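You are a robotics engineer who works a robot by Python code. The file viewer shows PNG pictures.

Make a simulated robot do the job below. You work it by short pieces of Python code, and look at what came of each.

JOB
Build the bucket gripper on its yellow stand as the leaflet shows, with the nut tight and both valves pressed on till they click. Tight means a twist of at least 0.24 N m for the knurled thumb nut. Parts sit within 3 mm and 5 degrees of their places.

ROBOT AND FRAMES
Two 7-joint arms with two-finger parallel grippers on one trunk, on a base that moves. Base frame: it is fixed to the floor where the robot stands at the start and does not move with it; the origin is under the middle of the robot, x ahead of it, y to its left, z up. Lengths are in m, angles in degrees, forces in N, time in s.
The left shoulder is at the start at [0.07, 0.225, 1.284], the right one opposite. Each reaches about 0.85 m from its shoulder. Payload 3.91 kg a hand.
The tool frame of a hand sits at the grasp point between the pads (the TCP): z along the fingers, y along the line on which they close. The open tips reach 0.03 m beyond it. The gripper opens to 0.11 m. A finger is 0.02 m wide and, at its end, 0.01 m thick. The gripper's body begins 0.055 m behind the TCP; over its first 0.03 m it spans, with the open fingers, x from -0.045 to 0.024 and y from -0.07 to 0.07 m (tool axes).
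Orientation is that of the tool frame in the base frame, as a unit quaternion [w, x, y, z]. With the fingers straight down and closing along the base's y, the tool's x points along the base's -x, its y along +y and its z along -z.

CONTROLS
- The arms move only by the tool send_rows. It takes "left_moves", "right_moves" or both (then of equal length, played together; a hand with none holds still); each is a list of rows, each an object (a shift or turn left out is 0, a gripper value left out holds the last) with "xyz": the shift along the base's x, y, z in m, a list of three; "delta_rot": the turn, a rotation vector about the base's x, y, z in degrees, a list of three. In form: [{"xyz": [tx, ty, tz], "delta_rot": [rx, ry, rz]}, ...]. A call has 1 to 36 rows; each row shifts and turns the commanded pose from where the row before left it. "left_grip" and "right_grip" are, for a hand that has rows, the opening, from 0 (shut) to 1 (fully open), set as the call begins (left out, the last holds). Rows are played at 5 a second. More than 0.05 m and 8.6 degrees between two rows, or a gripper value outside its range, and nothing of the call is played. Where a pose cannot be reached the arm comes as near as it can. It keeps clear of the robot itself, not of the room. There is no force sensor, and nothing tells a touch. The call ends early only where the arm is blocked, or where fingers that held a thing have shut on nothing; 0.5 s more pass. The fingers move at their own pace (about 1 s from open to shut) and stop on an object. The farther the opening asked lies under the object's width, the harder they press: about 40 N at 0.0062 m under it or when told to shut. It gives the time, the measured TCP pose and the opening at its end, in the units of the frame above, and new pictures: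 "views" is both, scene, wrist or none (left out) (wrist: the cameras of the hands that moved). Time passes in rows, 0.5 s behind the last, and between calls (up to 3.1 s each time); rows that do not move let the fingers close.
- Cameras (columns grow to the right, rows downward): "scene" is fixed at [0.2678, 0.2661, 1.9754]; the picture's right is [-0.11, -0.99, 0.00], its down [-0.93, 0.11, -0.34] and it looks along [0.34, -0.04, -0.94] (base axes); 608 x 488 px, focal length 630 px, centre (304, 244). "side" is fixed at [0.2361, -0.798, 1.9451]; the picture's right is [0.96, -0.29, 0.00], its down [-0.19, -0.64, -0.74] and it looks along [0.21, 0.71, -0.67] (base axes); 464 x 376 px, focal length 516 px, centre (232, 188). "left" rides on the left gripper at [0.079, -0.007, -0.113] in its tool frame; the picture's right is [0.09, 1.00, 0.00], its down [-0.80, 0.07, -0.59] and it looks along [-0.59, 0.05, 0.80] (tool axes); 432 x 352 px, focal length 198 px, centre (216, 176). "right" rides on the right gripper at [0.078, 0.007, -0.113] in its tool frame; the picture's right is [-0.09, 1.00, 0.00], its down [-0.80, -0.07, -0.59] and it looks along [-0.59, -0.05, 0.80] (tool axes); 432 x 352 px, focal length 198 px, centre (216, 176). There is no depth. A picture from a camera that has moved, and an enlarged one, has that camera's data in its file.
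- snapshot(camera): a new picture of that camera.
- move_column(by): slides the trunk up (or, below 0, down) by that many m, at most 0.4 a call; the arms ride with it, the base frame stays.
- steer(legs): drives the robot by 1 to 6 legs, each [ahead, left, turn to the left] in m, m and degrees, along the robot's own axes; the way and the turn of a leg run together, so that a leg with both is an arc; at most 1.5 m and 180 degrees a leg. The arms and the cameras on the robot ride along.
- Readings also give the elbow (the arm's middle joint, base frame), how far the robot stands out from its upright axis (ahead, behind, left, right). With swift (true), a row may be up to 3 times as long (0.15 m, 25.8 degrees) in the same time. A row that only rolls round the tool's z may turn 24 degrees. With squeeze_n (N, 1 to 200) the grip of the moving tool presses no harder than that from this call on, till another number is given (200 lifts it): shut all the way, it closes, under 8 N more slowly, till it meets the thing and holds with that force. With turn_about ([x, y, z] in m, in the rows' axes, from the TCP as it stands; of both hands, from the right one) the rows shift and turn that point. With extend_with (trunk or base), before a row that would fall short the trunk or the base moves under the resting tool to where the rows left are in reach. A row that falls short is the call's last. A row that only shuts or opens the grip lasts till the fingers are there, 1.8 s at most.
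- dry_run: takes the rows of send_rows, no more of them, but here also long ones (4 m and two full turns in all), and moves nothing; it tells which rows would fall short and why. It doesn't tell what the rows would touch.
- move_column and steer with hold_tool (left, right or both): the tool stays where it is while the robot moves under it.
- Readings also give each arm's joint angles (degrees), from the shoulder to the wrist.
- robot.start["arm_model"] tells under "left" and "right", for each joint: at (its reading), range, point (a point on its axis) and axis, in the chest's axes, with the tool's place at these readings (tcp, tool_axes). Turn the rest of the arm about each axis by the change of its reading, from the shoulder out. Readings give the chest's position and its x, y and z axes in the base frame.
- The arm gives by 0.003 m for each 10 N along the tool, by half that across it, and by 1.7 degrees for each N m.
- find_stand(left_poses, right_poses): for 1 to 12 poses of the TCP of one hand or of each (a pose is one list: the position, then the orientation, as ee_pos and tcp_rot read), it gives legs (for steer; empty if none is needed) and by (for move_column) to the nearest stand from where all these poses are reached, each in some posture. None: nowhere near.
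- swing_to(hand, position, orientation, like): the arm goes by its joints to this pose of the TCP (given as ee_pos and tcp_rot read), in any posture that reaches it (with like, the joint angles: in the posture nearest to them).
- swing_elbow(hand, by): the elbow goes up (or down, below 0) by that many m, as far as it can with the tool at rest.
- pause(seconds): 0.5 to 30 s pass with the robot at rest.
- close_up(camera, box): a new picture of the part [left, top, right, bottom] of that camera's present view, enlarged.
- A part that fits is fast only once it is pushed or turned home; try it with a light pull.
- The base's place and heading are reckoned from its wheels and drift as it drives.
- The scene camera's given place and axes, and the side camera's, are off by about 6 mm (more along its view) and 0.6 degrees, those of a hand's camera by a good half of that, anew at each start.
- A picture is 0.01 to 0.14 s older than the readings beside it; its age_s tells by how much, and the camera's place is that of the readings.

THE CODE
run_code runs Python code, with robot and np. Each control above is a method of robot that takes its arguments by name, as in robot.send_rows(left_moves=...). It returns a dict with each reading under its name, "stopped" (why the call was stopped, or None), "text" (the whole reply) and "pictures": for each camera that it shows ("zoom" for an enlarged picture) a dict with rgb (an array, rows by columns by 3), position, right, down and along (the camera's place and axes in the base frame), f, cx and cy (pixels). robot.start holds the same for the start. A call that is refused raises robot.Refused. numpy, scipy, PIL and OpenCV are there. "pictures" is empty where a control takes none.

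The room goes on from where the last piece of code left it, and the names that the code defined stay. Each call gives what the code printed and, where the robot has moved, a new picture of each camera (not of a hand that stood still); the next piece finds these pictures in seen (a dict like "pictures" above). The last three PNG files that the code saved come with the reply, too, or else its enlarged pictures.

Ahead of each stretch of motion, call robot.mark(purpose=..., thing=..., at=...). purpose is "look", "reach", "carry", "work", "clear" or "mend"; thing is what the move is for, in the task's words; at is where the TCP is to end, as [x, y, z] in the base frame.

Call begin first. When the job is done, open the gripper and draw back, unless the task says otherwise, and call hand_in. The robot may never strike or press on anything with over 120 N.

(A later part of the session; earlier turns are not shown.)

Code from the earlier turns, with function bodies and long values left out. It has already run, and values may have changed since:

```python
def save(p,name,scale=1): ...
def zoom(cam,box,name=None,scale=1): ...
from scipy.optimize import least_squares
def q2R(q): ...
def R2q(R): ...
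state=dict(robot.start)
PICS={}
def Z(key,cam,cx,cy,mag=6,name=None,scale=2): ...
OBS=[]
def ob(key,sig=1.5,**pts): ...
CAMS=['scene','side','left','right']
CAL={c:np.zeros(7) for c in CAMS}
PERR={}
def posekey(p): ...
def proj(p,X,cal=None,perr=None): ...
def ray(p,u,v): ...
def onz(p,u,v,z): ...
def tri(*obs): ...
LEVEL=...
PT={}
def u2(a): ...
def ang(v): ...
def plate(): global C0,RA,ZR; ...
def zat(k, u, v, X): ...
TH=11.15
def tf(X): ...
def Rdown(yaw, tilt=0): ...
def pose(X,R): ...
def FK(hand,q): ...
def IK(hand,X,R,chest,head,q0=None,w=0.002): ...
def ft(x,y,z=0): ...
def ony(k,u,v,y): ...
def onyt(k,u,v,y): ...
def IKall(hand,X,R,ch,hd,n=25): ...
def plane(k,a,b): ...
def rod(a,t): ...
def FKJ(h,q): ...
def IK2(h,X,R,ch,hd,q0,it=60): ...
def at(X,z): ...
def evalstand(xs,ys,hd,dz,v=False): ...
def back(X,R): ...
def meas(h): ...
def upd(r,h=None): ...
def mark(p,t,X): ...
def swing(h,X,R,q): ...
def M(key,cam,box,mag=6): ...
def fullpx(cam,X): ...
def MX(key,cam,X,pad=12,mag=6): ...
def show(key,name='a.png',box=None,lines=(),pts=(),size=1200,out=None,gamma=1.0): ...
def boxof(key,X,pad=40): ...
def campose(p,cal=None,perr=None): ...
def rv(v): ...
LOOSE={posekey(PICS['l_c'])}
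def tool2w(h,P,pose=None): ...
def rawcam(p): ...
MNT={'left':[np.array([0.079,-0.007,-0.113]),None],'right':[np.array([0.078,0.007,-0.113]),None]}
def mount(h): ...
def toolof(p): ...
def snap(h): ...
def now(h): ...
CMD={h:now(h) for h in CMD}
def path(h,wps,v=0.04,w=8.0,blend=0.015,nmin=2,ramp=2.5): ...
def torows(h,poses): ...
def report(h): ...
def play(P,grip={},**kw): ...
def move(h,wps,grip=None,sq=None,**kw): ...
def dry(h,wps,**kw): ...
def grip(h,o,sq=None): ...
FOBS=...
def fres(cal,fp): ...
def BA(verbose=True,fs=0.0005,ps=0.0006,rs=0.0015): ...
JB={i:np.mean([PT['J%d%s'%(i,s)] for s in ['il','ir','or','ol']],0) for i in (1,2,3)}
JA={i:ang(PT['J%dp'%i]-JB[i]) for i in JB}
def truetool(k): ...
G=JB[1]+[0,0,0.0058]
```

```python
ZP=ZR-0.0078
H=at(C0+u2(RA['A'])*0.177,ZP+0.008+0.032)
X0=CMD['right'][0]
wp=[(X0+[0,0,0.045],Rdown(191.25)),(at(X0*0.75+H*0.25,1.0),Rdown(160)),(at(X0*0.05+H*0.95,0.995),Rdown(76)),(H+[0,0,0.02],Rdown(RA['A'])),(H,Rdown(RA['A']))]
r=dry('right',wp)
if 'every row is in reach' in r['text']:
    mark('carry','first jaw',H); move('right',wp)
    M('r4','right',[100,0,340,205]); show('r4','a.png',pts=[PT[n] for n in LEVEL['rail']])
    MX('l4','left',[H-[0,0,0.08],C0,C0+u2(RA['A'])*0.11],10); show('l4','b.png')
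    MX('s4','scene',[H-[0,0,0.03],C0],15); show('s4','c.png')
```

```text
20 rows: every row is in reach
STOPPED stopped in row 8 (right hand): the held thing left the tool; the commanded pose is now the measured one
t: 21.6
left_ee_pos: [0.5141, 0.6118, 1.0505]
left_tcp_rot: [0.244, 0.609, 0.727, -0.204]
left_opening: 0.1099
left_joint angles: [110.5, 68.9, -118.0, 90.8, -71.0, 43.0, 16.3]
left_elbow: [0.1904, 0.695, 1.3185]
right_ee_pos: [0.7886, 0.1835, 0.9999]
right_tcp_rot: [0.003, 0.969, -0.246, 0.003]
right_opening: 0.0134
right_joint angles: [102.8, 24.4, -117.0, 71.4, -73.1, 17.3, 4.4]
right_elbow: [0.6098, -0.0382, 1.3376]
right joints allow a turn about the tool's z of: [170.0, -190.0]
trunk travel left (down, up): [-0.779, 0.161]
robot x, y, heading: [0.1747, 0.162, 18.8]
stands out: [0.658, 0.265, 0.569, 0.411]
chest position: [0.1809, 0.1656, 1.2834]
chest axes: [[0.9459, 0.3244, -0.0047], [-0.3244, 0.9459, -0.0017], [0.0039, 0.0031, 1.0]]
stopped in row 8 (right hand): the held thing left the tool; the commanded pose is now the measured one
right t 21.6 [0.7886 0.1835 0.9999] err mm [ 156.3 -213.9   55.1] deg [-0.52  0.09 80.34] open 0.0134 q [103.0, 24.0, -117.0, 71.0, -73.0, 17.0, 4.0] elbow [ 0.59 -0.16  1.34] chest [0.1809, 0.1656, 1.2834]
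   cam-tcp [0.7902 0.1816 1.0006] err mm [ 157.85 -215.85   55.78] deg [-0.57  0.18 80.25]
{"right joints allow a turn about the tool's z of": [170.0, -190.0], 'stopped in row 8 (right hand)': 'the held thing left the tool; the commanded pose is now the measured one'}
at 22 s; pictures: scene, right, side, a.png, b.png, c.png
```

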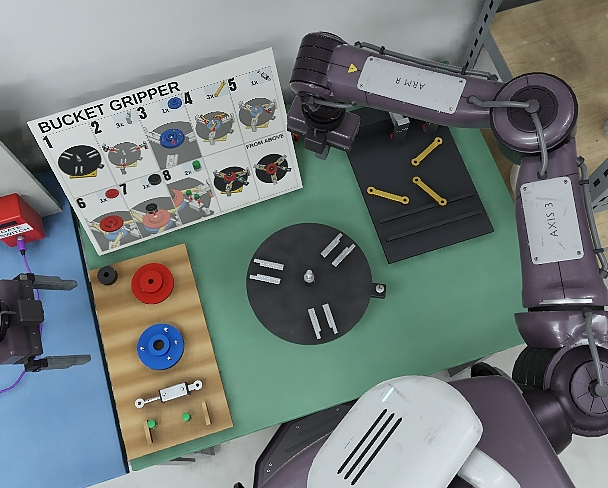

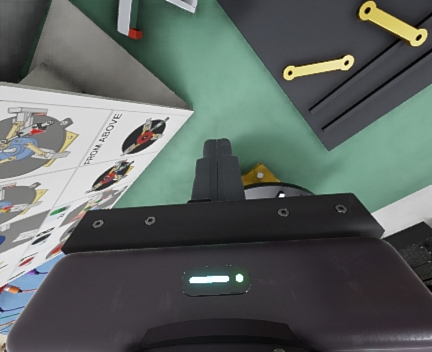

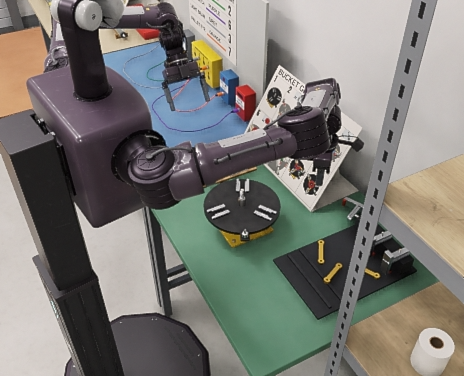

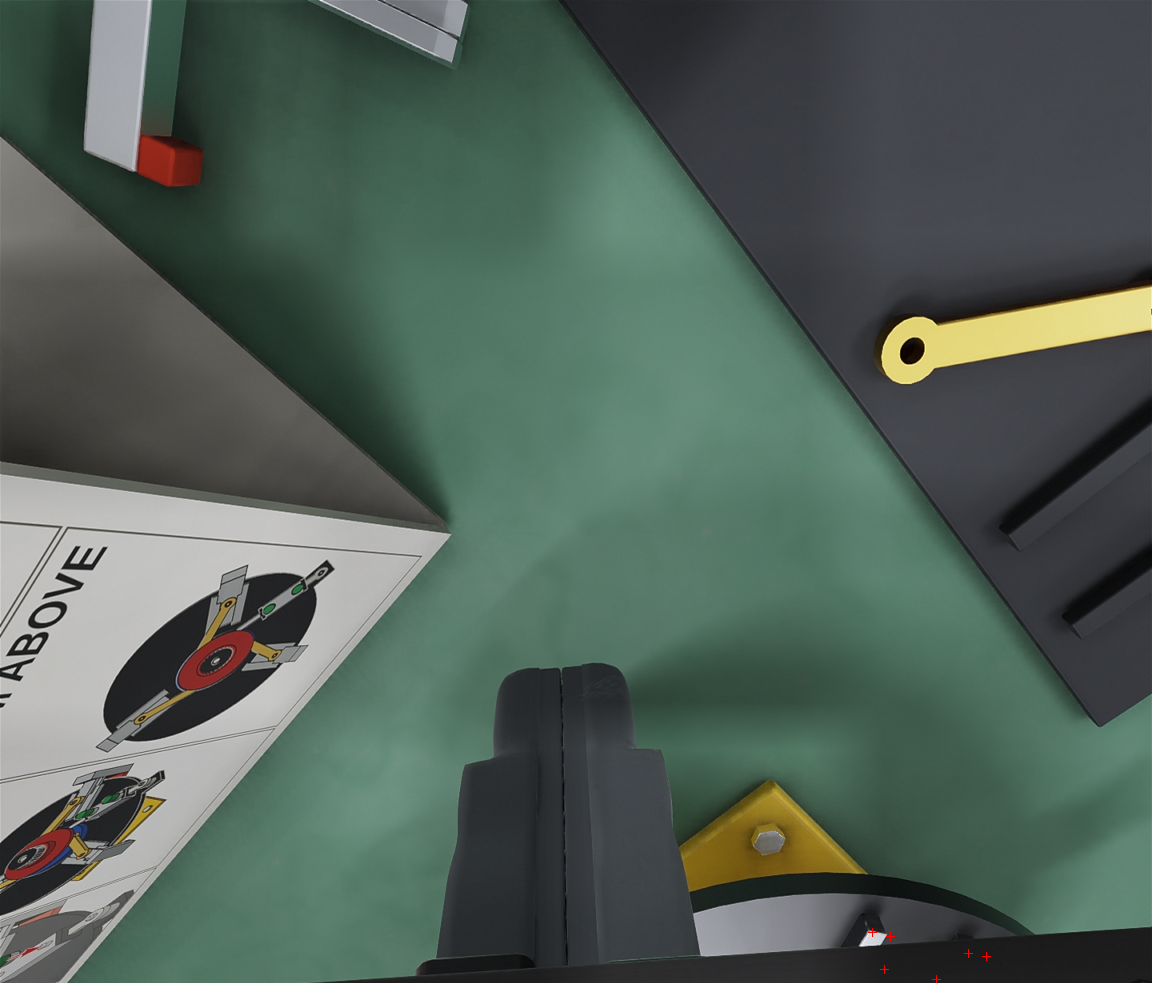

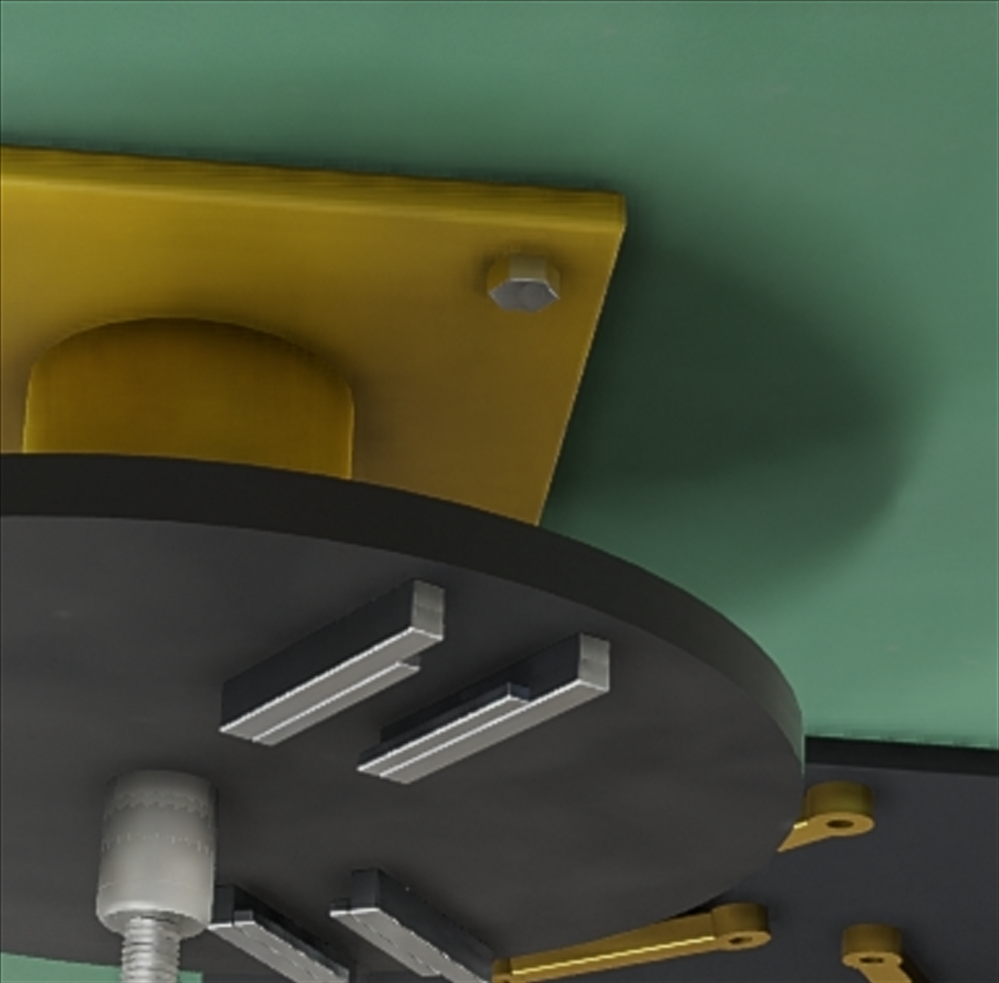

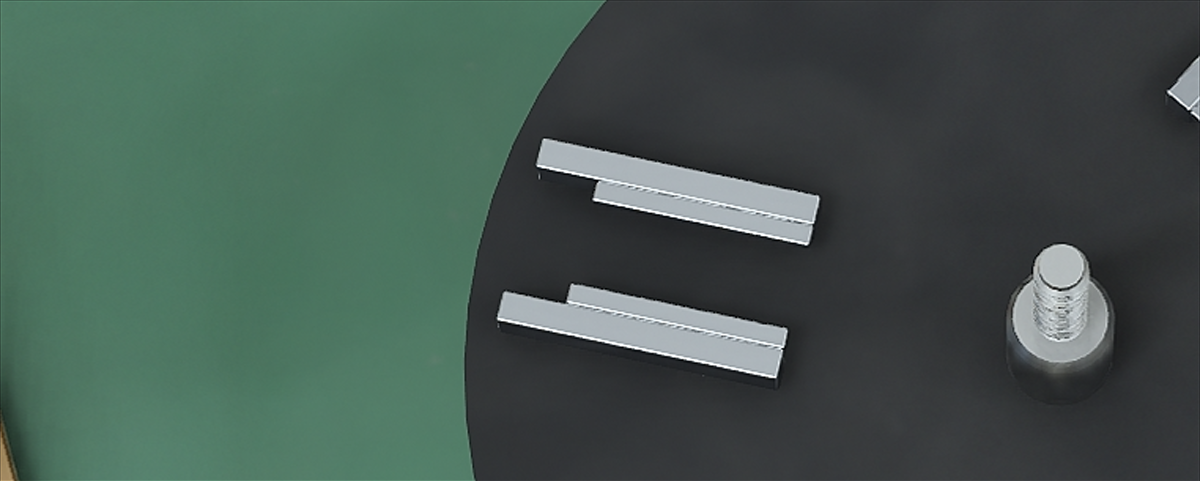

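```python
CMD['right']=((meas('right')[0]+now('right')[0])/2,now('right')[1])
M('d5','side',[325,180,430,290]); show('d5','a.png',pts=[PT[n] for n in ('J2p','J3p','K1a','K1b','K2a','K3b')])
M('r5','right',[60,0,432,130]); show('r5','b.png',pts=[PT[n] for n in ('K1a','K1b','K2a','K2b')],size=1600)
M('l5','left',[230,130,310,200]); show('l5','c.png')
s=robot.snapshot(camera='scene')['pictures']['scene']['rgb'].astype(int); s0=robot.start['pictures']['scene']['rgb'].astype(int)
print(np.abs(s-s0)[100:230,80:250].mean())
```

```text
8.623725490196078
at 22 s; pictures: a.png, b.png, c.png
```

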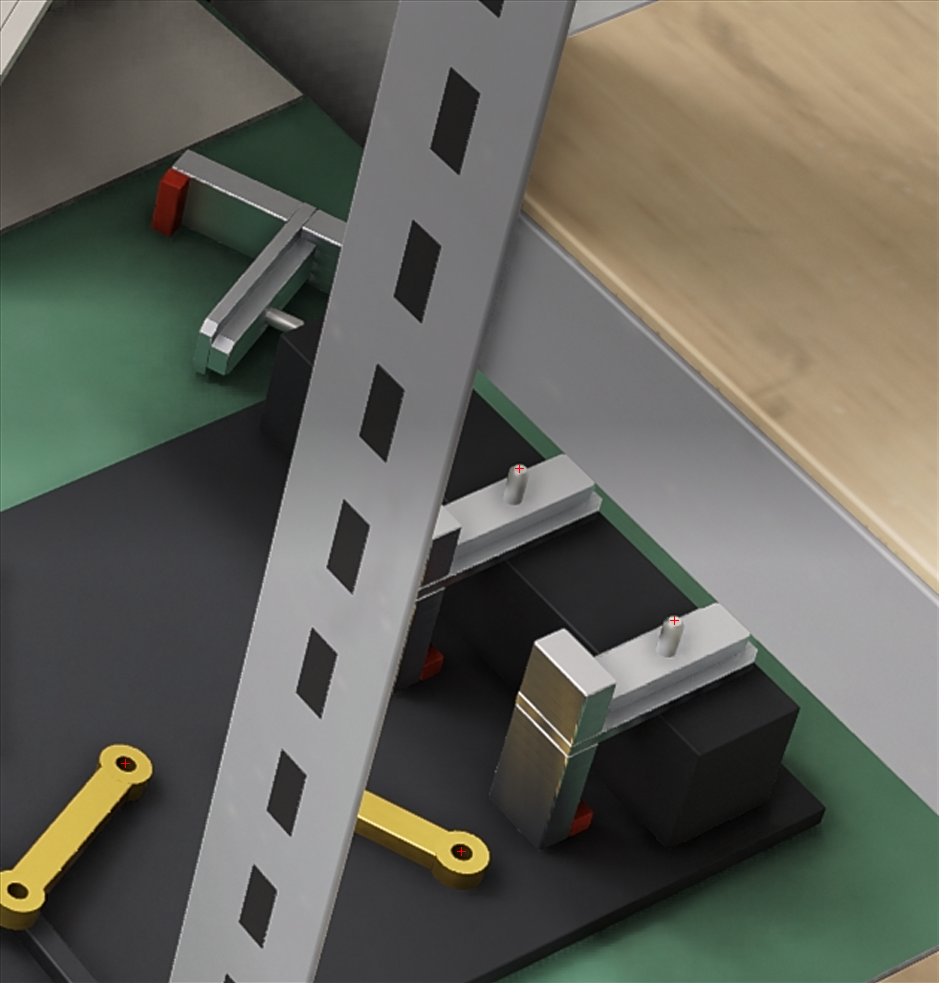

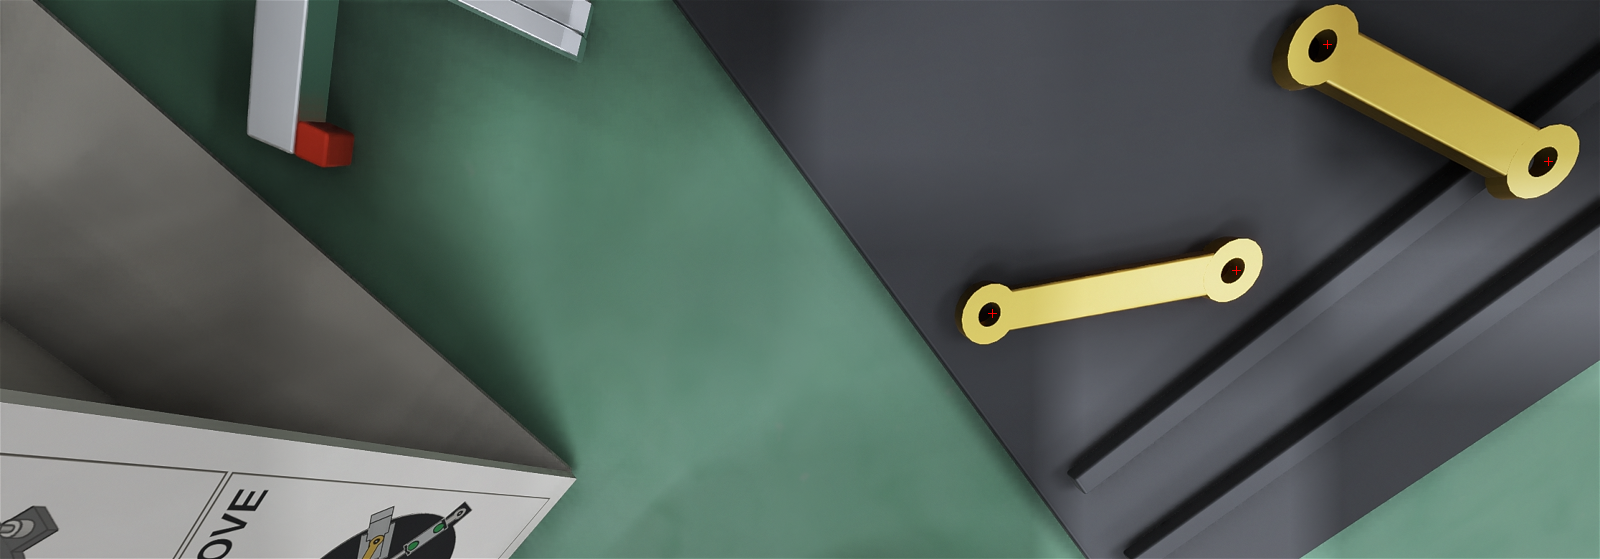

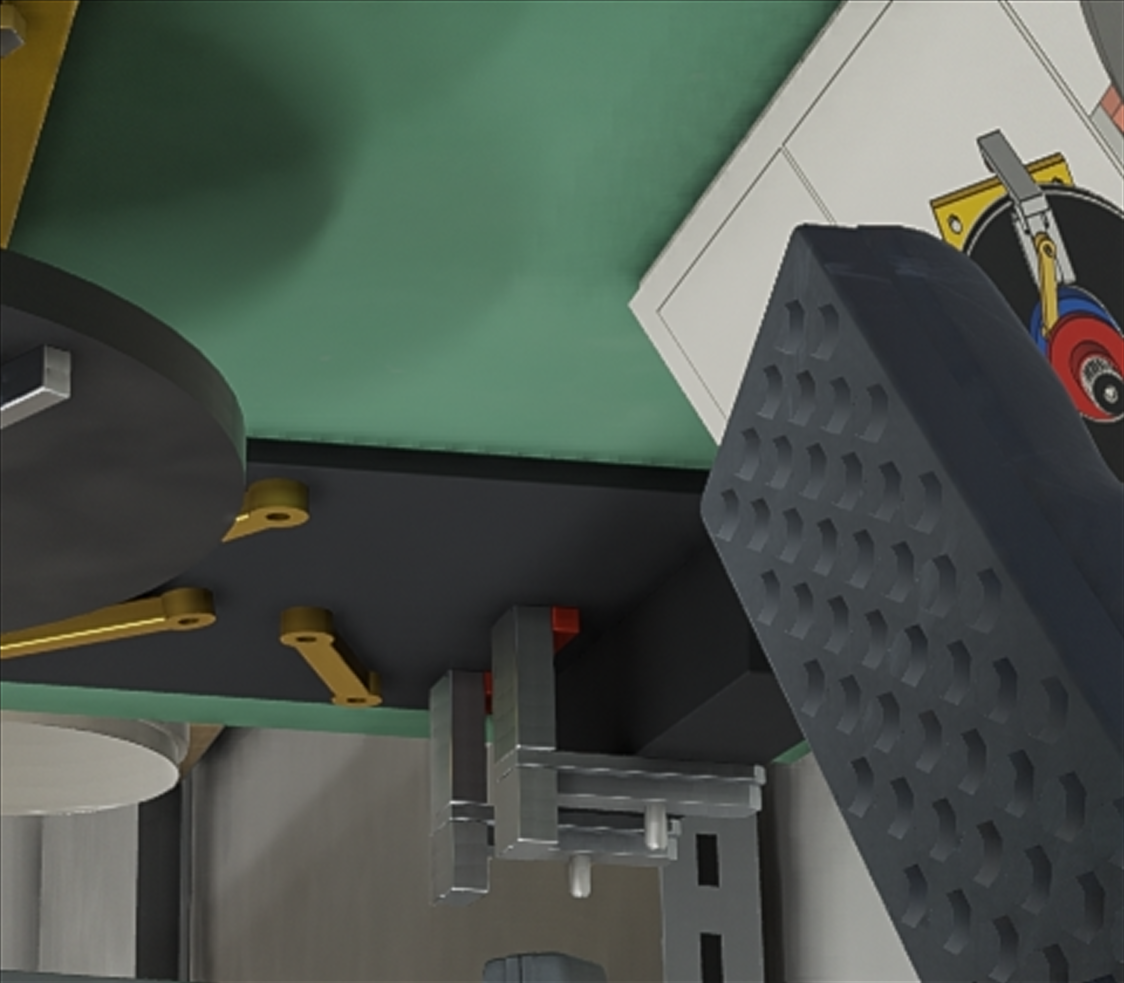

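```python
def circ(c,r,n=48,a0=0,a1=360): 
    t=np.radians(np.linspace(a0,a1,n+1)); return np.asarray(c,float)+np.c_[r*np.cos(t),r*np.sin(t),0*t]
def loop(P): P=np.array(P,float); return np.vstack([P,P[:1]])
def boxl(x0,x1,y0,y1,z0,z1):
    L=[loop([[x0,y0,z],[x1,y0,z],[x1,y1,z],[x0,y1,z]]) for z in (z0,z1)]
    return L+[np.array([[x,y,z0],[x,y,z1]],float) for x in (x0,x1) for y in (y0,y1)]
def nose(w,z,x0): return loop([[x0,w,z],[25.9,w,z],[30.1,w-2.8,z],[30.1,-w+2.8,z],[25.9,-w,z],[x0,-w,z]])
JAW=[L/1000 for L in boxl(-44.8,-33.2,-11.9,11.9,-44,27.4)+[nose(11.9,0,-44.8),nose(11.9,4.2,-44.8),nose(7.6,11.3,-33.2),circ([0,0,25],1.8),circ([0,0,11.3],2.9)]]
def xf(model,T): return [L@T[1].T+T[0] for L in model]
def fitpose(T0,obs,prior=(0.05,0.05,0.05,1,1,1)):
    def T(x): return (T0[0]+x[:3],rv(x[3:])@T0[1])
    def res(x):
        t,R=T(x); return np.concatenate([(proj(k,R@(np.array(P)/1000)+t)-uv)/1.5 for k,P,uv in obs]+[x/np.array(prior)])
    s=least_squares(res,np.zeros(6),x_scale=0.001); print('res',(s.fun[:-6]*1.5).round(0)); return T(s.x)
x=u2(-130);z=u2(-40); R0=np.array([x,np.cross(z,x),z]).T
TF=fitpose((ft(0.9,0,0.833),R0),[('d5_',(-44.8,-11.9,-44),(187,149)),('r5_',(-44.8,-11.9,-44),(247,133)),('d5_',(-33.2,-11.9,-44),(171,167)),('r5_',(-33.2,-11.9,-44),(294,154)),('d5_',(-44.8,-11.9,0),(306,202)),('d5_',(25.9,-11.9,0),(207,318)),('r5_',(30.1,-9.1,0),(577,57)),('d5_',(0,0,25),(301,325))],(1,1,1,.01,.01,1))
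print(TF,ang(TF[1][:,0]),ang(TF[1][:,2]))
for n,P in dict(block=(-39,0,27),leg=(-39,0,-44),legmid=(-39,0,-18),nose=(30,0,5),pin=(0,0,25)).items(): print(n,tf(TF[1]@np.array(P)/1000+TF[0]))
show('d5','a.png',[80,60,330,300],lines=[xf(JAW,TF)],out='_'); show('r5','b.png',[250,0,900,300],lines=[xf(JAW,TF)],out='_')
ZT=TF[0][2]-0.012
print('leaflet corner',tf(onz('r5_',576,478,ZT)),'side',tf(onz('r5_',35,0,ZT)),'back',tf(onz('d5_',303,96,ZT)))
print('rack',tf(tri(('r2a',255,291),('d5_',322,313))),tf(onz('r2a',255,291,0.8725)),tf(onz('r2a',303,566,0.8725)),'tray',tf(onz('r2a',225,174,0.8285)),tf(onz('r4_',1100,725,0.8285)))
print('leaflet TR',tf(tri(('0scene',272,47),('0side',362,125))))
print('table back',tf(onz('0scene',446,61,ZT)))
Z('d_wall','side',340,150,2.5,'c.png',2.5)
```

```text
res [-0. -0. -0.  0.  0. -0. -1. -2. -4. -2. -1. -2.  1. -1.  2.  4.]
(array([0.9057, 0.1675, 0.8319]), array([[-0.8055,  0.0024,  0.5926],
       [-0.5926, -0.0071, -0.8055],
       [ 0.0023, -1.    ,  0.0072]])) -143.66018376564554 -53.65924617140014
block [ 0.9678 -0.0186  0.8321]
leg [0.9376 0.0456 0.8315]
legmid [0.9487 0.0221 0.8317]
nose [ 0.896  -0.0281  0.8321]
pin [ 0.9317 -0.0334  0.8321]
leaflet corner [0.8211 0.0613 0.8199] side [1.0017 0.0682 0.8199] back [1.0153 0.0697 0.8199]
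rack [ 0.9281 -0.0515  0.8533] [ 0.9325 -0.0605  0.8725] [ 0.8931 -0.0602  0.8725] tray [ 0.9474 -0.0507  0.8285] [ 0.6215 -0.0503  0.8285]
leaflet TR [0.9666 0.0663 1.0946]
table back [ 1.0158 -0.3289  0.8199]
at 22 s; pictures: a.png, b.png, c.png
```

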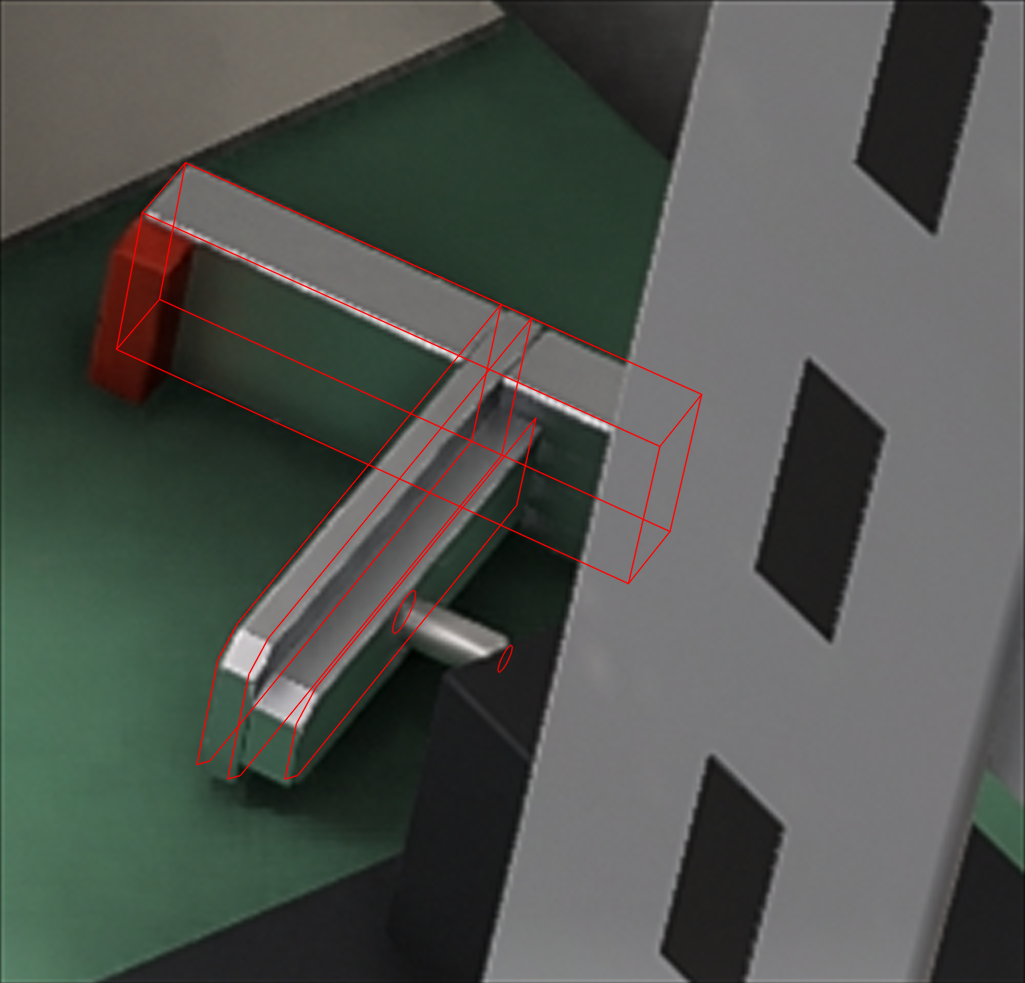

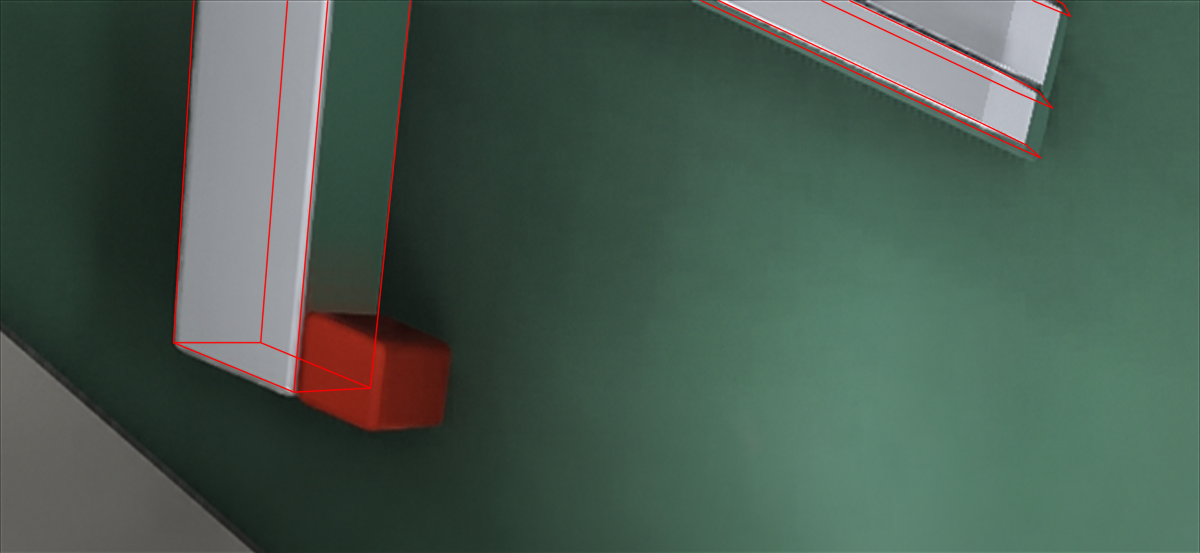

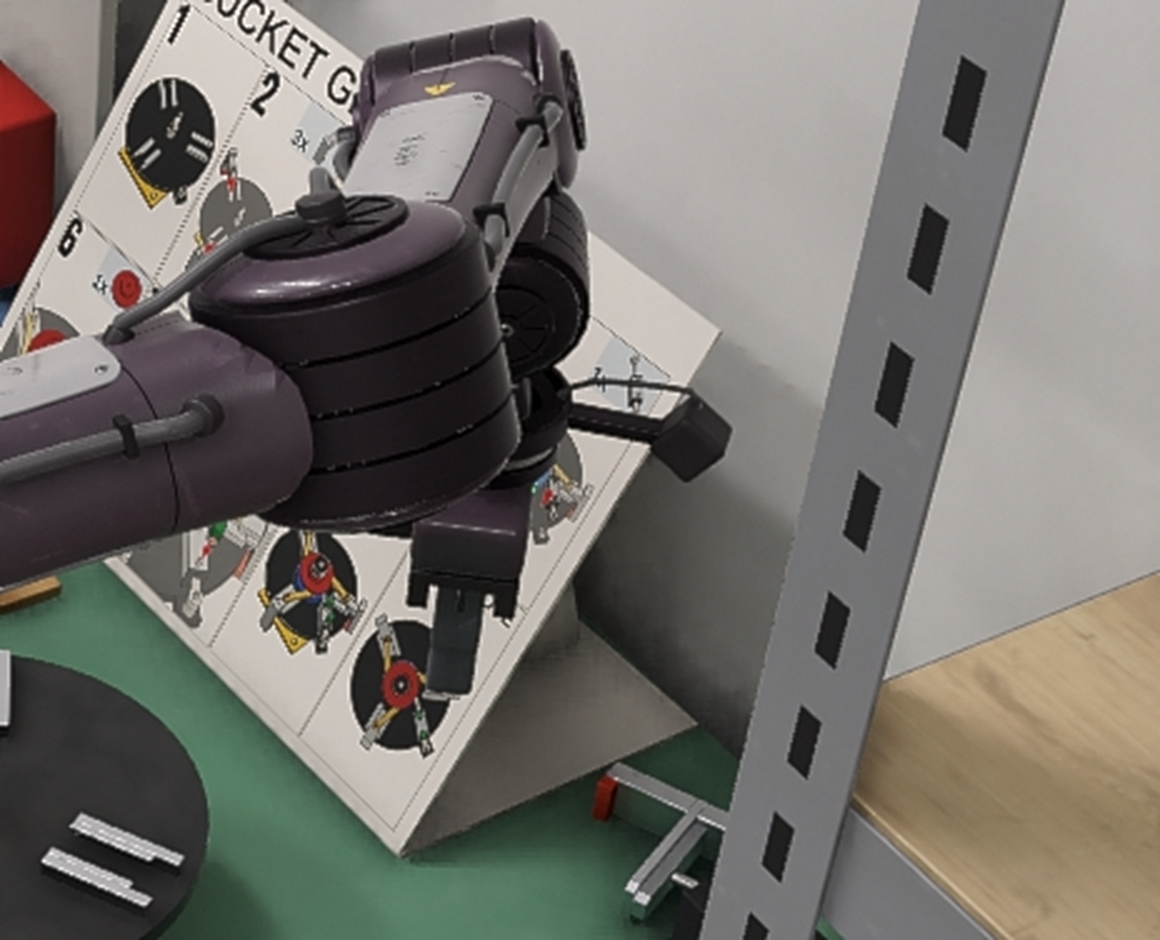

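```python
def boxpts(x0,x1,y0,y1,z0,z1,st=0.008):
    g=[np.linspace(a,b,max(2,int(abs(b-a)/st)+2)) for a,b in ((x0,x1),(y0,y1),(z0,z1))]
    P=np.array(np.meshgrid(*g)).reshape(3,-1).T
    m=np.zeros(len(P),bool)
    for i in range(3): m|=(P[:,i]==g[i][0])|(P[:,i]==g[i][-1])
    return P[m]
def handpts(o):
    F=np.vstack([boxpts(-.01,.01,s*o/2,s*(o/2+.01),0.005,.03,.004) for s in (1,-1)]+[boxpts(-.013,.013,s*o/2,s*(o/2+.017),-.055,0.005,.005) for s in (1,-1)])
    B=np.vstack([boxpts(-.045,.026,-.075,.075,-.125,-.055),boxpts(-.06,0,-.03,.03,-.15,-.1),boxpts(.065,.112,-.03,.03,-.15,-.095)]+[circ([0,0,z],.05,16) for z in np.arange(-.24,-.12,.015)])
    return F,B
def dbox(P,lo,hi):
    d=np.maximum(np.array(lo)-P,P-np.array(hi)); return (np.linalg.norm(np.maximum(d,0),axis=1)+np.minimum(d.max(1),0)).min()
RT=rod([0,0,1],np.radians(TH))
def dcyl(P,c,r,z0,z1):
    d=np.c_[np.linalg.norm(P[:,:2]-np.asarray(c)[:2],axis=1)-r,np.maximum(z0-P[:,2],P[:,2]-z1)]; return (np.linalg.norm(np.maximum(d,0),axis=1)+np.minimum(d.max(1),0)).min()
LB=np.array([0.8211,0.0613,0.82]); e1=np.array([0.9666,0.0663,1.0946])-LB; e1/=np.linalg.norm(e1); e2=np.array([-0.018,0.4165,0]); e2-=e1*(e1@e2); e2/=np.linalg.norm(e2); RL=np.array([e1,e2,np.cross(e1,e2)]).T
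OBST={'leaflet':lambda P:dbox((P@RT-LB)@RL,[0,0,-.005],[.312,.42,.002]),'rack':lambda P:dbox(P@RT,[.893,-.262,.82],[.933,-.06,.8725]),
 'J2':lambda P:dbox(P@RT,[.858,-.172,.82],[.933,-.148,.9]),'J3':lambda P:dbox(P@RT,[.858,-.242,.82],[.933,-.218,.9]),
 'table':lambda P:P[:,2].min()-0.82,'wall':lambda P:1.02-(P@RT)[:,0].max(),'shelf':lambda P:dbox(P@RT,[.565,-1,0],[1.1,-.372,2]),
 'plate':lambda P:dcyl(P,C0,.111,.895,.913),'stud':lambda P:dcyl(P,C0,.005,.9,.9612),'anchor':lambda P:dcyl(P,PT['anchor'],.01,.89,.93)}
def clear(poses,o,held=None):
    F,B=handpts(o); parts={'fingers':F,'body':B}
    if held is not None: parts['held']=held
    for pn,P in parts.items():
        print(pn,{n:int(round(min(f(P@R.T+X) for X,R in poses)*1000)) for n,f in OBST.items()})
tl=40
TF=(TF[0],np.array([u2(-143.66),[0,0,-1],u2(-53.66)]).T)
Rg=Rdown(216.34,-tl); tip=TF[0]+TF[1]@np.array([0.013,0.003,0.0056]); Gp=tip-Rg[:,2]*0.03
print(TF[1].T@Rg, tf(tip))
pre=Gp-Rg[:,2]*0.025+[0,0,0.02]
wp=[(pre+[-0.015,-0.003,0.04],Rdown(212,-tl+3)),(pre,Rg)]
clear(path('right',wp+[(Gp,Rg)]),0.03)
r=dry('right',wp+[(Gp,Rg)])
CH=np.array(state['chest position'])
inh=(Rg.T@(TF[0]-Gp),Rg.T@TF[1])
for phi,bx,by in ((-60,.70,.2),(-70,.70,.2),(-50,.68,.2)):
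    Rj=rod([0,0,1],np.radians(phi)); Xj=ft(bx,by,1.03)+Rj@[0.039,0,0]
    Rr=Rj@inh[1].T; Xr=Xj-Rr@inh[0]
    q,e,m,P=IK2('right',Xr,Rr,CH,18.9,[90,30,-90,90,0,0,0]); print(phi,q.round(0),round(e,2),m,tf(P[3]),tf(P[5]))
    q,e,m,P=IK2('left',ft(bx,by,1.03+.075),Rdown(phi+180),CH,18.9,[110,20,-110,90,-60,20,-90]); print('  L',q.round(0),round(e,2),m,tf(P[3]))
```

```text
[[-0.766   0.     -0.6428]
 [-0.6428  0.      0.766 ]
 [ 0.      1.      0.    ]] [ 0.9117 -0.0214  0.8289]
fingers {'leaflet': 49, 'rack': -4, 'J2': 68, 'J3': 137, 'table': 3, 'wall': 91, 'shelf': 289, 'plate': 110, 'stud': 200, 'anchor': 224}
body {'leaflet': 35, 'rack': 15, 'J2': 17, 'J3': 81, 'table': 45, 'wall': 91, 'shelf': 221, 'plate': 84, 'stud': 169, 'anchor': 182}
13 rows: every row is in reach
-60 [  94.   44. -146.  111.   61.   -3. -172.] 108.47 0.5 [ 0.5555 -0.2533  1.2849] [ 0.6271 -0.0136  1.0722]
  L [ 126.    4. -124.   87.  -61.   37.  -88.] 0.0 22.622272030063 [0.4913 0.3995 1.4512]
-70 [  92.   41. -146.  116.   68.  -16. -172.] 140.26 0.5 [ 0.5625 -0.2422  1.2771] [0.5907 0.0068 1.0768]
  L [ 126.    4. -124.   87.  -61.   37.  -98.] 0.0 22.663500029788885 [0.4912 0.3995 1.4513]
-50 [  95.   45. -146.  107.   58.    8. -172.] 91.64 0.5 [ 0.5526 -0.2575  1.2876] [ 0.6479 -0.0266  1.0695]
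  L [ 127.    7. -123.   93.  -61.   36.  -74.] 0.0 23.31327393704163 [0.4852 0.4097 1.4572]
at 22 s; pictures: scene, side
```

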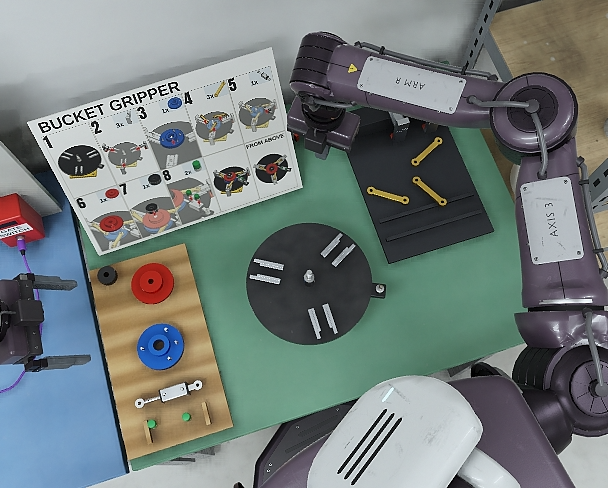

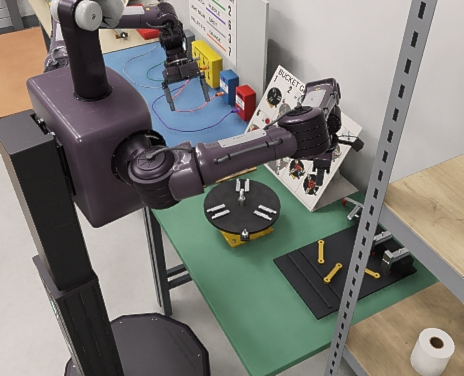

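```python
def ontool(k,u,v,ax,val):
    X,R=truetool(k); o,d=ray(k,u,v); o=R.T@(o-X); d=R.T@d; return (o+d*(val-o[ax])/d[ax])*1000
for uv in [(494,757),(463,765),(633,748),(664,750),(452,860),(438,950),(700,950),(510,676),(625,675)]: print(uv,ontool('r4_',*uv,0,0.0095).round(1))
print('rack',tf(tri(('r2a',255,291),('r3_',119,268))),tf(tri(('r2a',303,566),('s_j',35,626))),tf(tri(('r3_',179,557),('s_j',35,626),('d5_',283,331))))
def handpts(o):
    F=np.vstack([boxpts(-.01,.01,s*o/2,s*(o/2+.0105),0.005,.03,.004) for s in (1,-1)]+[boxpts(-.011,.011,s*o/2,s*(o/2+.0155),-.055,0.005,.004) for s in (1,-1)])
    B=np.vstack([boxpts(-.045,.026,-.075,.075,-.125,-.055),boxpts(-.06,0,-.03,.03,-.15,-.1),boxpts(.065,.112,-.03,.03,-.15,-.095)]+[circ([0,0,z],.05,16) for z in np.arange(-.24,-.12,.015)])
    return F,B
for tl in (0,10,15,20,30,40):
    Rg=Rdown(36.34,tl); tip=TF[0]+TF[1]@np.array([0.015,0.012-0.003-0.01*np.sin(np.radians(tl)),0.0056]); Gp=tip-Rg[:,2]*0.03
    print(tl); clear([(Gp,Rg)],0.022)
    q,e,m,P=IK2('right',Gp,Rg,CH,18.9,[90,30,-110,50,-60,10,110]); print(' pick',q.round(0),round(e,2),round(m))
    inh=(Rg.T@(TF[0]-Gp),Rg.T@TF[1]); phi=-50
    Rj=rod([0,0,1],np.radians(phi)); Xj=ft(.7,.2,1.03)+Rj@[0.039,0,0]
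    Rr=Rj@inh[1].T; Xr=Xj-Rr@inh[0]
    q,e,m,P=IK2('right',Xr,Rr,CH,18.9,[90,30,-90,90,0,0,0]); print(' hand',q.round(0),round(e,2),round(m),tf(P[3]),tf(P[5]))
```

```text
(494, 757) [ 9.5 -9.9  3.1]
(463, 765) [  9.5 -14.3   1.5]
(633, 748) [ 9.5 10.   2.6]
(664, 750) [ 9.5 14.3  1.4]
(452, 860) [  9.5 -14.  -20.9]
(438, 950) [  9.5 -14.2 -37.2]
(700, 950) [  9.5  14.1 -40. ]
(510, 676) [ 9.5 -8.5 28.7]
(625, 675) [ 9.5 10.4 25.7]
rack [ 0.9316 -0.0551  0.8452] [ 0.893  -0.0604  0.8724] [ 0.8943 -0.0605  0.8717]
0
fingers {'leaflet': 65, 'rack': 9, 'J2': 97, 'J3': 167, 'table': 3, 'wall': 89, 'shelf': 321, 'plate': 192, 'stud': 298, 'anchor': 323}
body {'leaflet': 3, 'rack': 35, 'J2': 48, 'J3': 117, 'table': 88, 'wall': 38, 'shelf': 271, 'plate': 138, 'stud': 239, 'anchor': 234}
 pick [  75.   -1. -146.    9.  -45.   56.  117.] 60.51 0
 hand [ 34.  45. -89. 117.  55. -23. -58.] 0.0 27 [ 0.4585 -0.2666  1.098 ] [0.5412 0.0509 1.0356]
10
fingers {'leaflet': 66, 'rack': 5, 'J2': 91, 'J3': 161, 'table': 3, 'wall': 92, 'shelf': 315, 'plate': 183, 'stud': 289, 'anchor': 309}
body {'leaflet': 9, 'rack': 31, 'J2': 41, 'J3': 111, 'table': 84, 'wall': 51, 'shelf': 260, 'plate': 126, 'stud': 229, 'anchor': 215}
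 pick [  79.   14. -118.   30.  -54.   19.   99.] 0.0 28
 hand [ 44.  53. -97. 117.  47. -16. -45.] 0.0 27 [ 0.4712 -0.2935  1.1423] [0.5611 0.0182 1.0356]
15
fingers {'leaflet': 67, 'rack': 4, 'J2': 88, 'J3': 158, 'table': 3, 'wall': 92, 'shelf': 312, 'plate': 178, 'stud': 284, 'anchor': 303}
body {'leaflet': 12, 'rack': 28, 'J2': 38, 'J3': 107, 'table': 81, 'wall': 59, 'shelf': 254, 'plate': 123, 'stud': 225, 'anchor': 204}
 pick [  78.   23. -109.   43.  -51.    7.   98.] 0.0 33
 hand [ 47.  56. -98. 117.  42. -11. -40.] 0.0 27 [ 0.471  -0.3031  1.1573] [0.573  0.0034 1.0356]
20
fingers {'leaflet': 69, 'rack': 2, 'J2': 85, 'J3': 155, 'table': 3, 'wall': 92, 'shelf': 309, 'plate': 174, 'stud': 280, 'anchor': 297}
body {'leaflet': 14, 'rack': 25, 'J2': 34, 'J3': 104, 'table': 77, 'wall': 66, 'shelf': 249, 'plate': 119, 'stud': 219, 'anchor': 193}
 pick [  77.   29. -105.   52.  -46.    1.   98.] 0.0 38
 hand [ 50.  58. -99. 115.  37.  -6. -36.] 0.0 29 [ 0.47   -0.3103  1.169 ] [ 0.5862 -0.0103  1.0356]
30
fingers {'leaflet': 72, 'rack': 1, 'J2': 80, 'J3': 150, 'table': 3, 'wall': 93, 'shelf': 304, 'plate': 167, 'stud': 273, 'anchor': 286}
body {'leaflet': 19, 'rack': 19, 'J2': 27, 'J3': 95, 'table': 60, 'wall': 81, 'shelf': 239, 'plate': 106, 'stud': 205, 'anchor': 178}
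 pick [  73.   39. -101.   64.  -35.   -7.   96.] 0.0 46
 hand [ 54.  61. -99. 112.  29.   6. -30.] 0.0 32 [ 0.4697 -0.318   1.1849] [ 0.6158 -0.0337  1.0356]
40
fingers {'leaflet': 73, 'rack': 1, 'J2': 75, 'J3': 145, 'table': 3, 'wall': 94, 'shelf': 299, 'plate': 160, 'stud': 267, 'anchor': 277}
body {'leaflet': 29, 'rack': 17, 'J2': 18, 'J3': 85, 'table': 33, 'wall': 96, 'shelf': 228, 'plate': 91, 'stud': 195, 'anchor': 169}
 pick [  68.   45. -101.   72.  -20.  -11.   93.] 0.0 46
 hand [ 57.  61. -98. 107.  23.  19. -26.] 0.0 37 [ 0.4745 -0.3181  1.1936] [ 0.6489 -0.0512  1.0356]
at 22 s; pictures: none, as the robot has not moved
```

```python
def handpts(o):
    F=np.vstack([boxpts(-.01,.01,s*o/2,s*(o/2+.01),0.003,.03,.003) for s in (1,-1)]+[boxpts(-.01,.01,s*o/2,s*(o/2+.0145),-.055,0.003,.004) for s in (1,-1)])
    B=np.vstack([boxpts(-.045,.026,-.075,.075,-.125,-.055),boxpts(-.06,0,-.03,.03,-.15,-.1),boxpts(.065,.112,-.03,.03,-.15,-.095)]+[circ([0,0,z],.05,16) for z in np.arange(-.24,-.12,.015)])
    return F,B
tl=16
Rg=Rdown(36.34,tl); tip=TF[0]+TF[1]@np.array([0.015,0.012-0.003-0.01*np.sin(np.radians(tl)),0.0046]); Gp=tip-Rg[:,2]*0.03
pre=Gp+[0,0,0.057]
X0=CMD['right'][0]
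wp=[(ft(0.815,-0.03,0.985),Rdown(95,6)),(ft(0.86,-0.035,0.95),Rdown(48,14)),(pre+[-0.004,-0.002,0.012],Rg),(pre,Rg)]
clear(path('right',wp,v=0.01,w=2),0.022); clear([(Gp+[0,0,z],Rg) for z in np.arange(0,0.1,0.005)],0.022)
r=dry('right',wp+[(Gp,Rg)])
```

```text
fingers {'leaflet': 64, 'rack': 17, 'J2': 96, 'J3': 164, 'table': 60, 'wall': 93, 'shelf': 304, 'plate': 109, 'stud': 199, 'anchor': 225}
body {'leaflet': 11, 'rack': 85, 'J2': 69, 'J3': 122, 'table': 137, 'wall': 61, 'shelf': 206, 'plate': 129, 'stud': 176, 'anchor': 199}
fingers {'leaflet': 61, 'rack': 6, 'J2': 90, 'J3': 160, 'table': 3, 'wall': 93, 'shelf': 314, 'plate': 178, 'stud': 284, 'anchor': 303}
body {'leaflet': 9, 'rack': 28, 'J2': 38, 'J3': 107, 'table': 80, 'wall': 61, 'shelf': 254, 'plate': 121, 'stud': 223, 'anchor': 201}
19 rows: every row is in reach
at 22 s; pictures: scene, side
```

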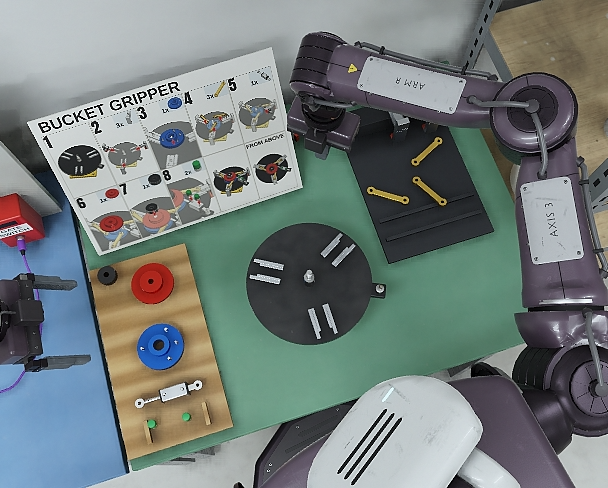

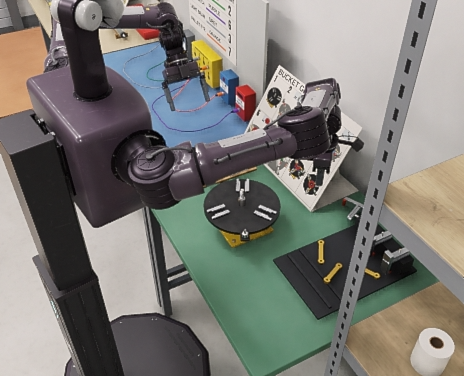

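```python
HM=boxl(-.045,.026,-.075,.075,-.125,-.055)+boxl(-.06,0,-.03,.03,-.15,-.1)+boxl(.065,.112,-.03,.03,-.15,-.095)
P=np.vstack(xf(HM,CMD['right']))
MX('s6','scene',P,12,4); show('s6','a.png',lines=[xf(HM,CMD['right'])],size=900,gamma=0.7)
MX('d6','side',P,12); show('d6','b.png',lines=[xf(HM,CMD['right'])],size=900,gamma=0.7)
P=np.vstack(xf(HM,CMD['left']))
MX('d6l','side',P,12); show('d6l','c.png',lines=[xf(HM,CMD['left'])],size=900,gamma=0.7)
```

```text
at 22 s; pictures: a.png, b.png, c.png
```

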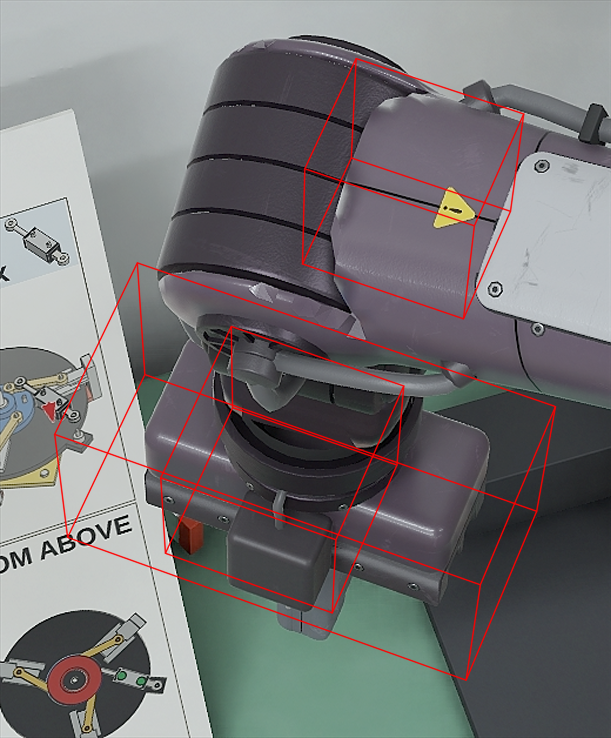

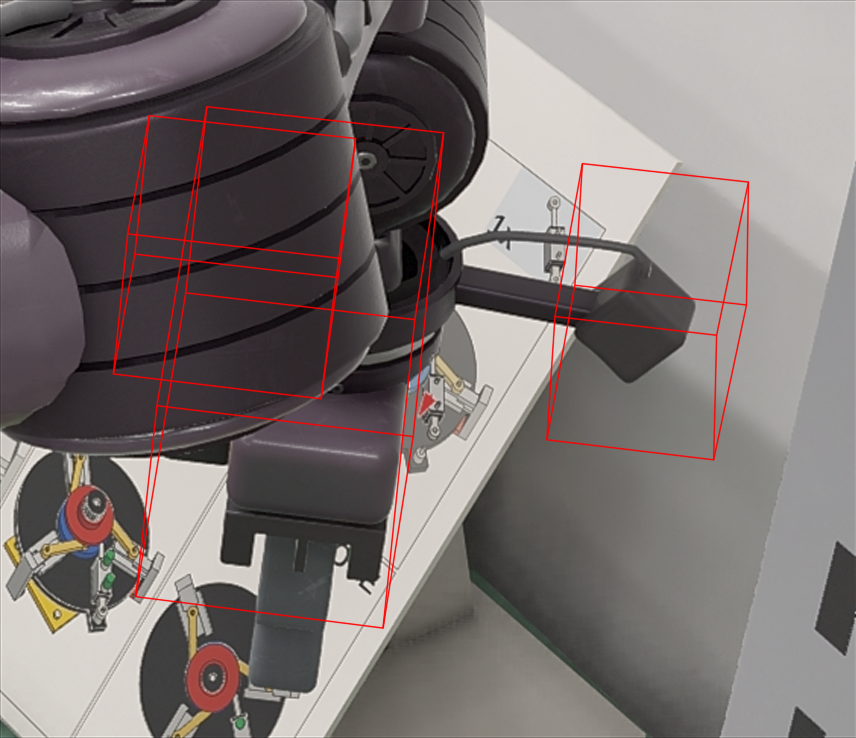

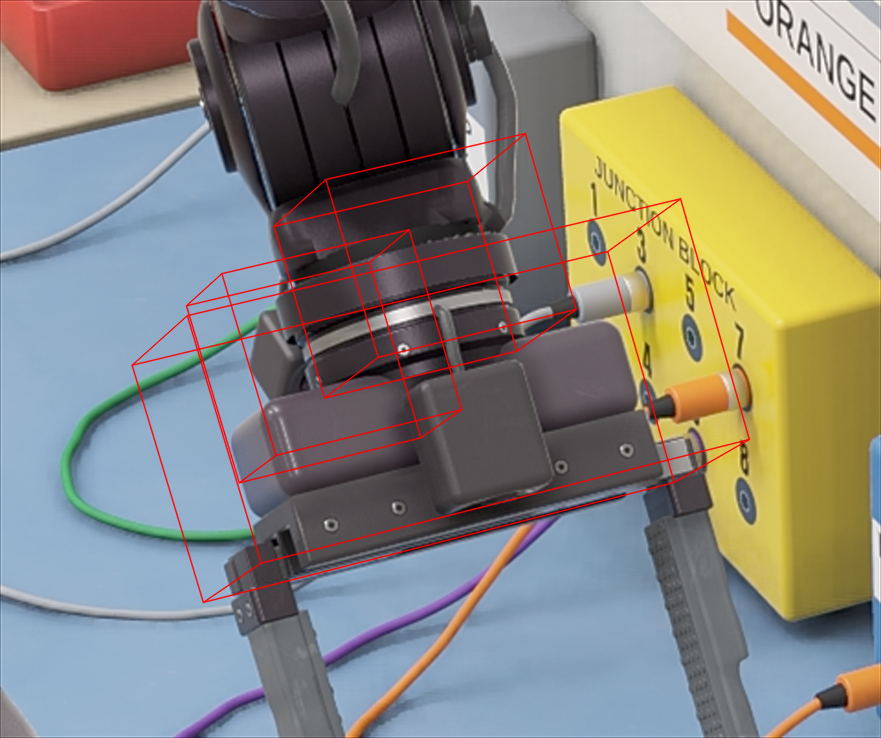

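```python
def handpts(o):
    F=np.vstack([boxpts(-.01,.01,s*o/2,s*(o/2+.01),0.003,.03,.003) for s in (1,-1)]+[boxpts(-.01,.01,s*o/2,s*(o/2+.0145),-.055,0.003,.004) for s in (1,-1)])
    B=np.vstack([boxpts(-.026,.026,-.06,.06,-.1,-.055),boxpts(-.047,0,-.02,.02,-.11,-.07),boxpts(.065,.105,-.025,.025,-.14,-.1)]+[circ([0,0,z],.04,16) for z in np.arange(-.15,-.09,.015)]+[circ([0,0,z],.055,16) for z in np.arange(-.24,-.15,.015)])
    return F,B
_play=play
def play(P,grip={},**kw):
    r=_play(P,grip,**kw)
    if r['stopped']:
        for h in P: CMD[h]=((meas(h)[0]+now(h)[0])/2,now(h)[1])
        raise RuntimeError('stopped')
    return r
mark('mend','fallen jaw',Gp)
move('right',wp,grip=0.023,sq=200)
M('r7','right',[110,0,400,205]); show('r7','a.png',lines=[xf(JAW,TF)],pts=PT.values(),size=1500)
MX('d7','side',[pre+[0,0,.1],TF[0]],25); show('d7','b.png',lines=[xf(JAW,TF)])
```

```text
right t 26.3 [0.8905 0.1488 0.9126] err mm [ 0.8 -1.2  1.1] deg [-0.27 -0.06 -0.02] open 0.0226 q [84.0, 30.0, -102.0, 55.0, -58.0, 2.0, 99.0] elbow [ 0.59 -0.19  1.25] chest [0.1811, 0.1641, 1.2822]
   cam-tcp [0.8902 0.1487 0.9127] err mm [ 0.43 -1.39  1.14] deg [-0.33 -0.15  0.01]
{"right joints allow a turn about the tool's z of": [280.0, -300.0]}
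at 26 s; pictures: scene, right, side, a.png, b.png
```

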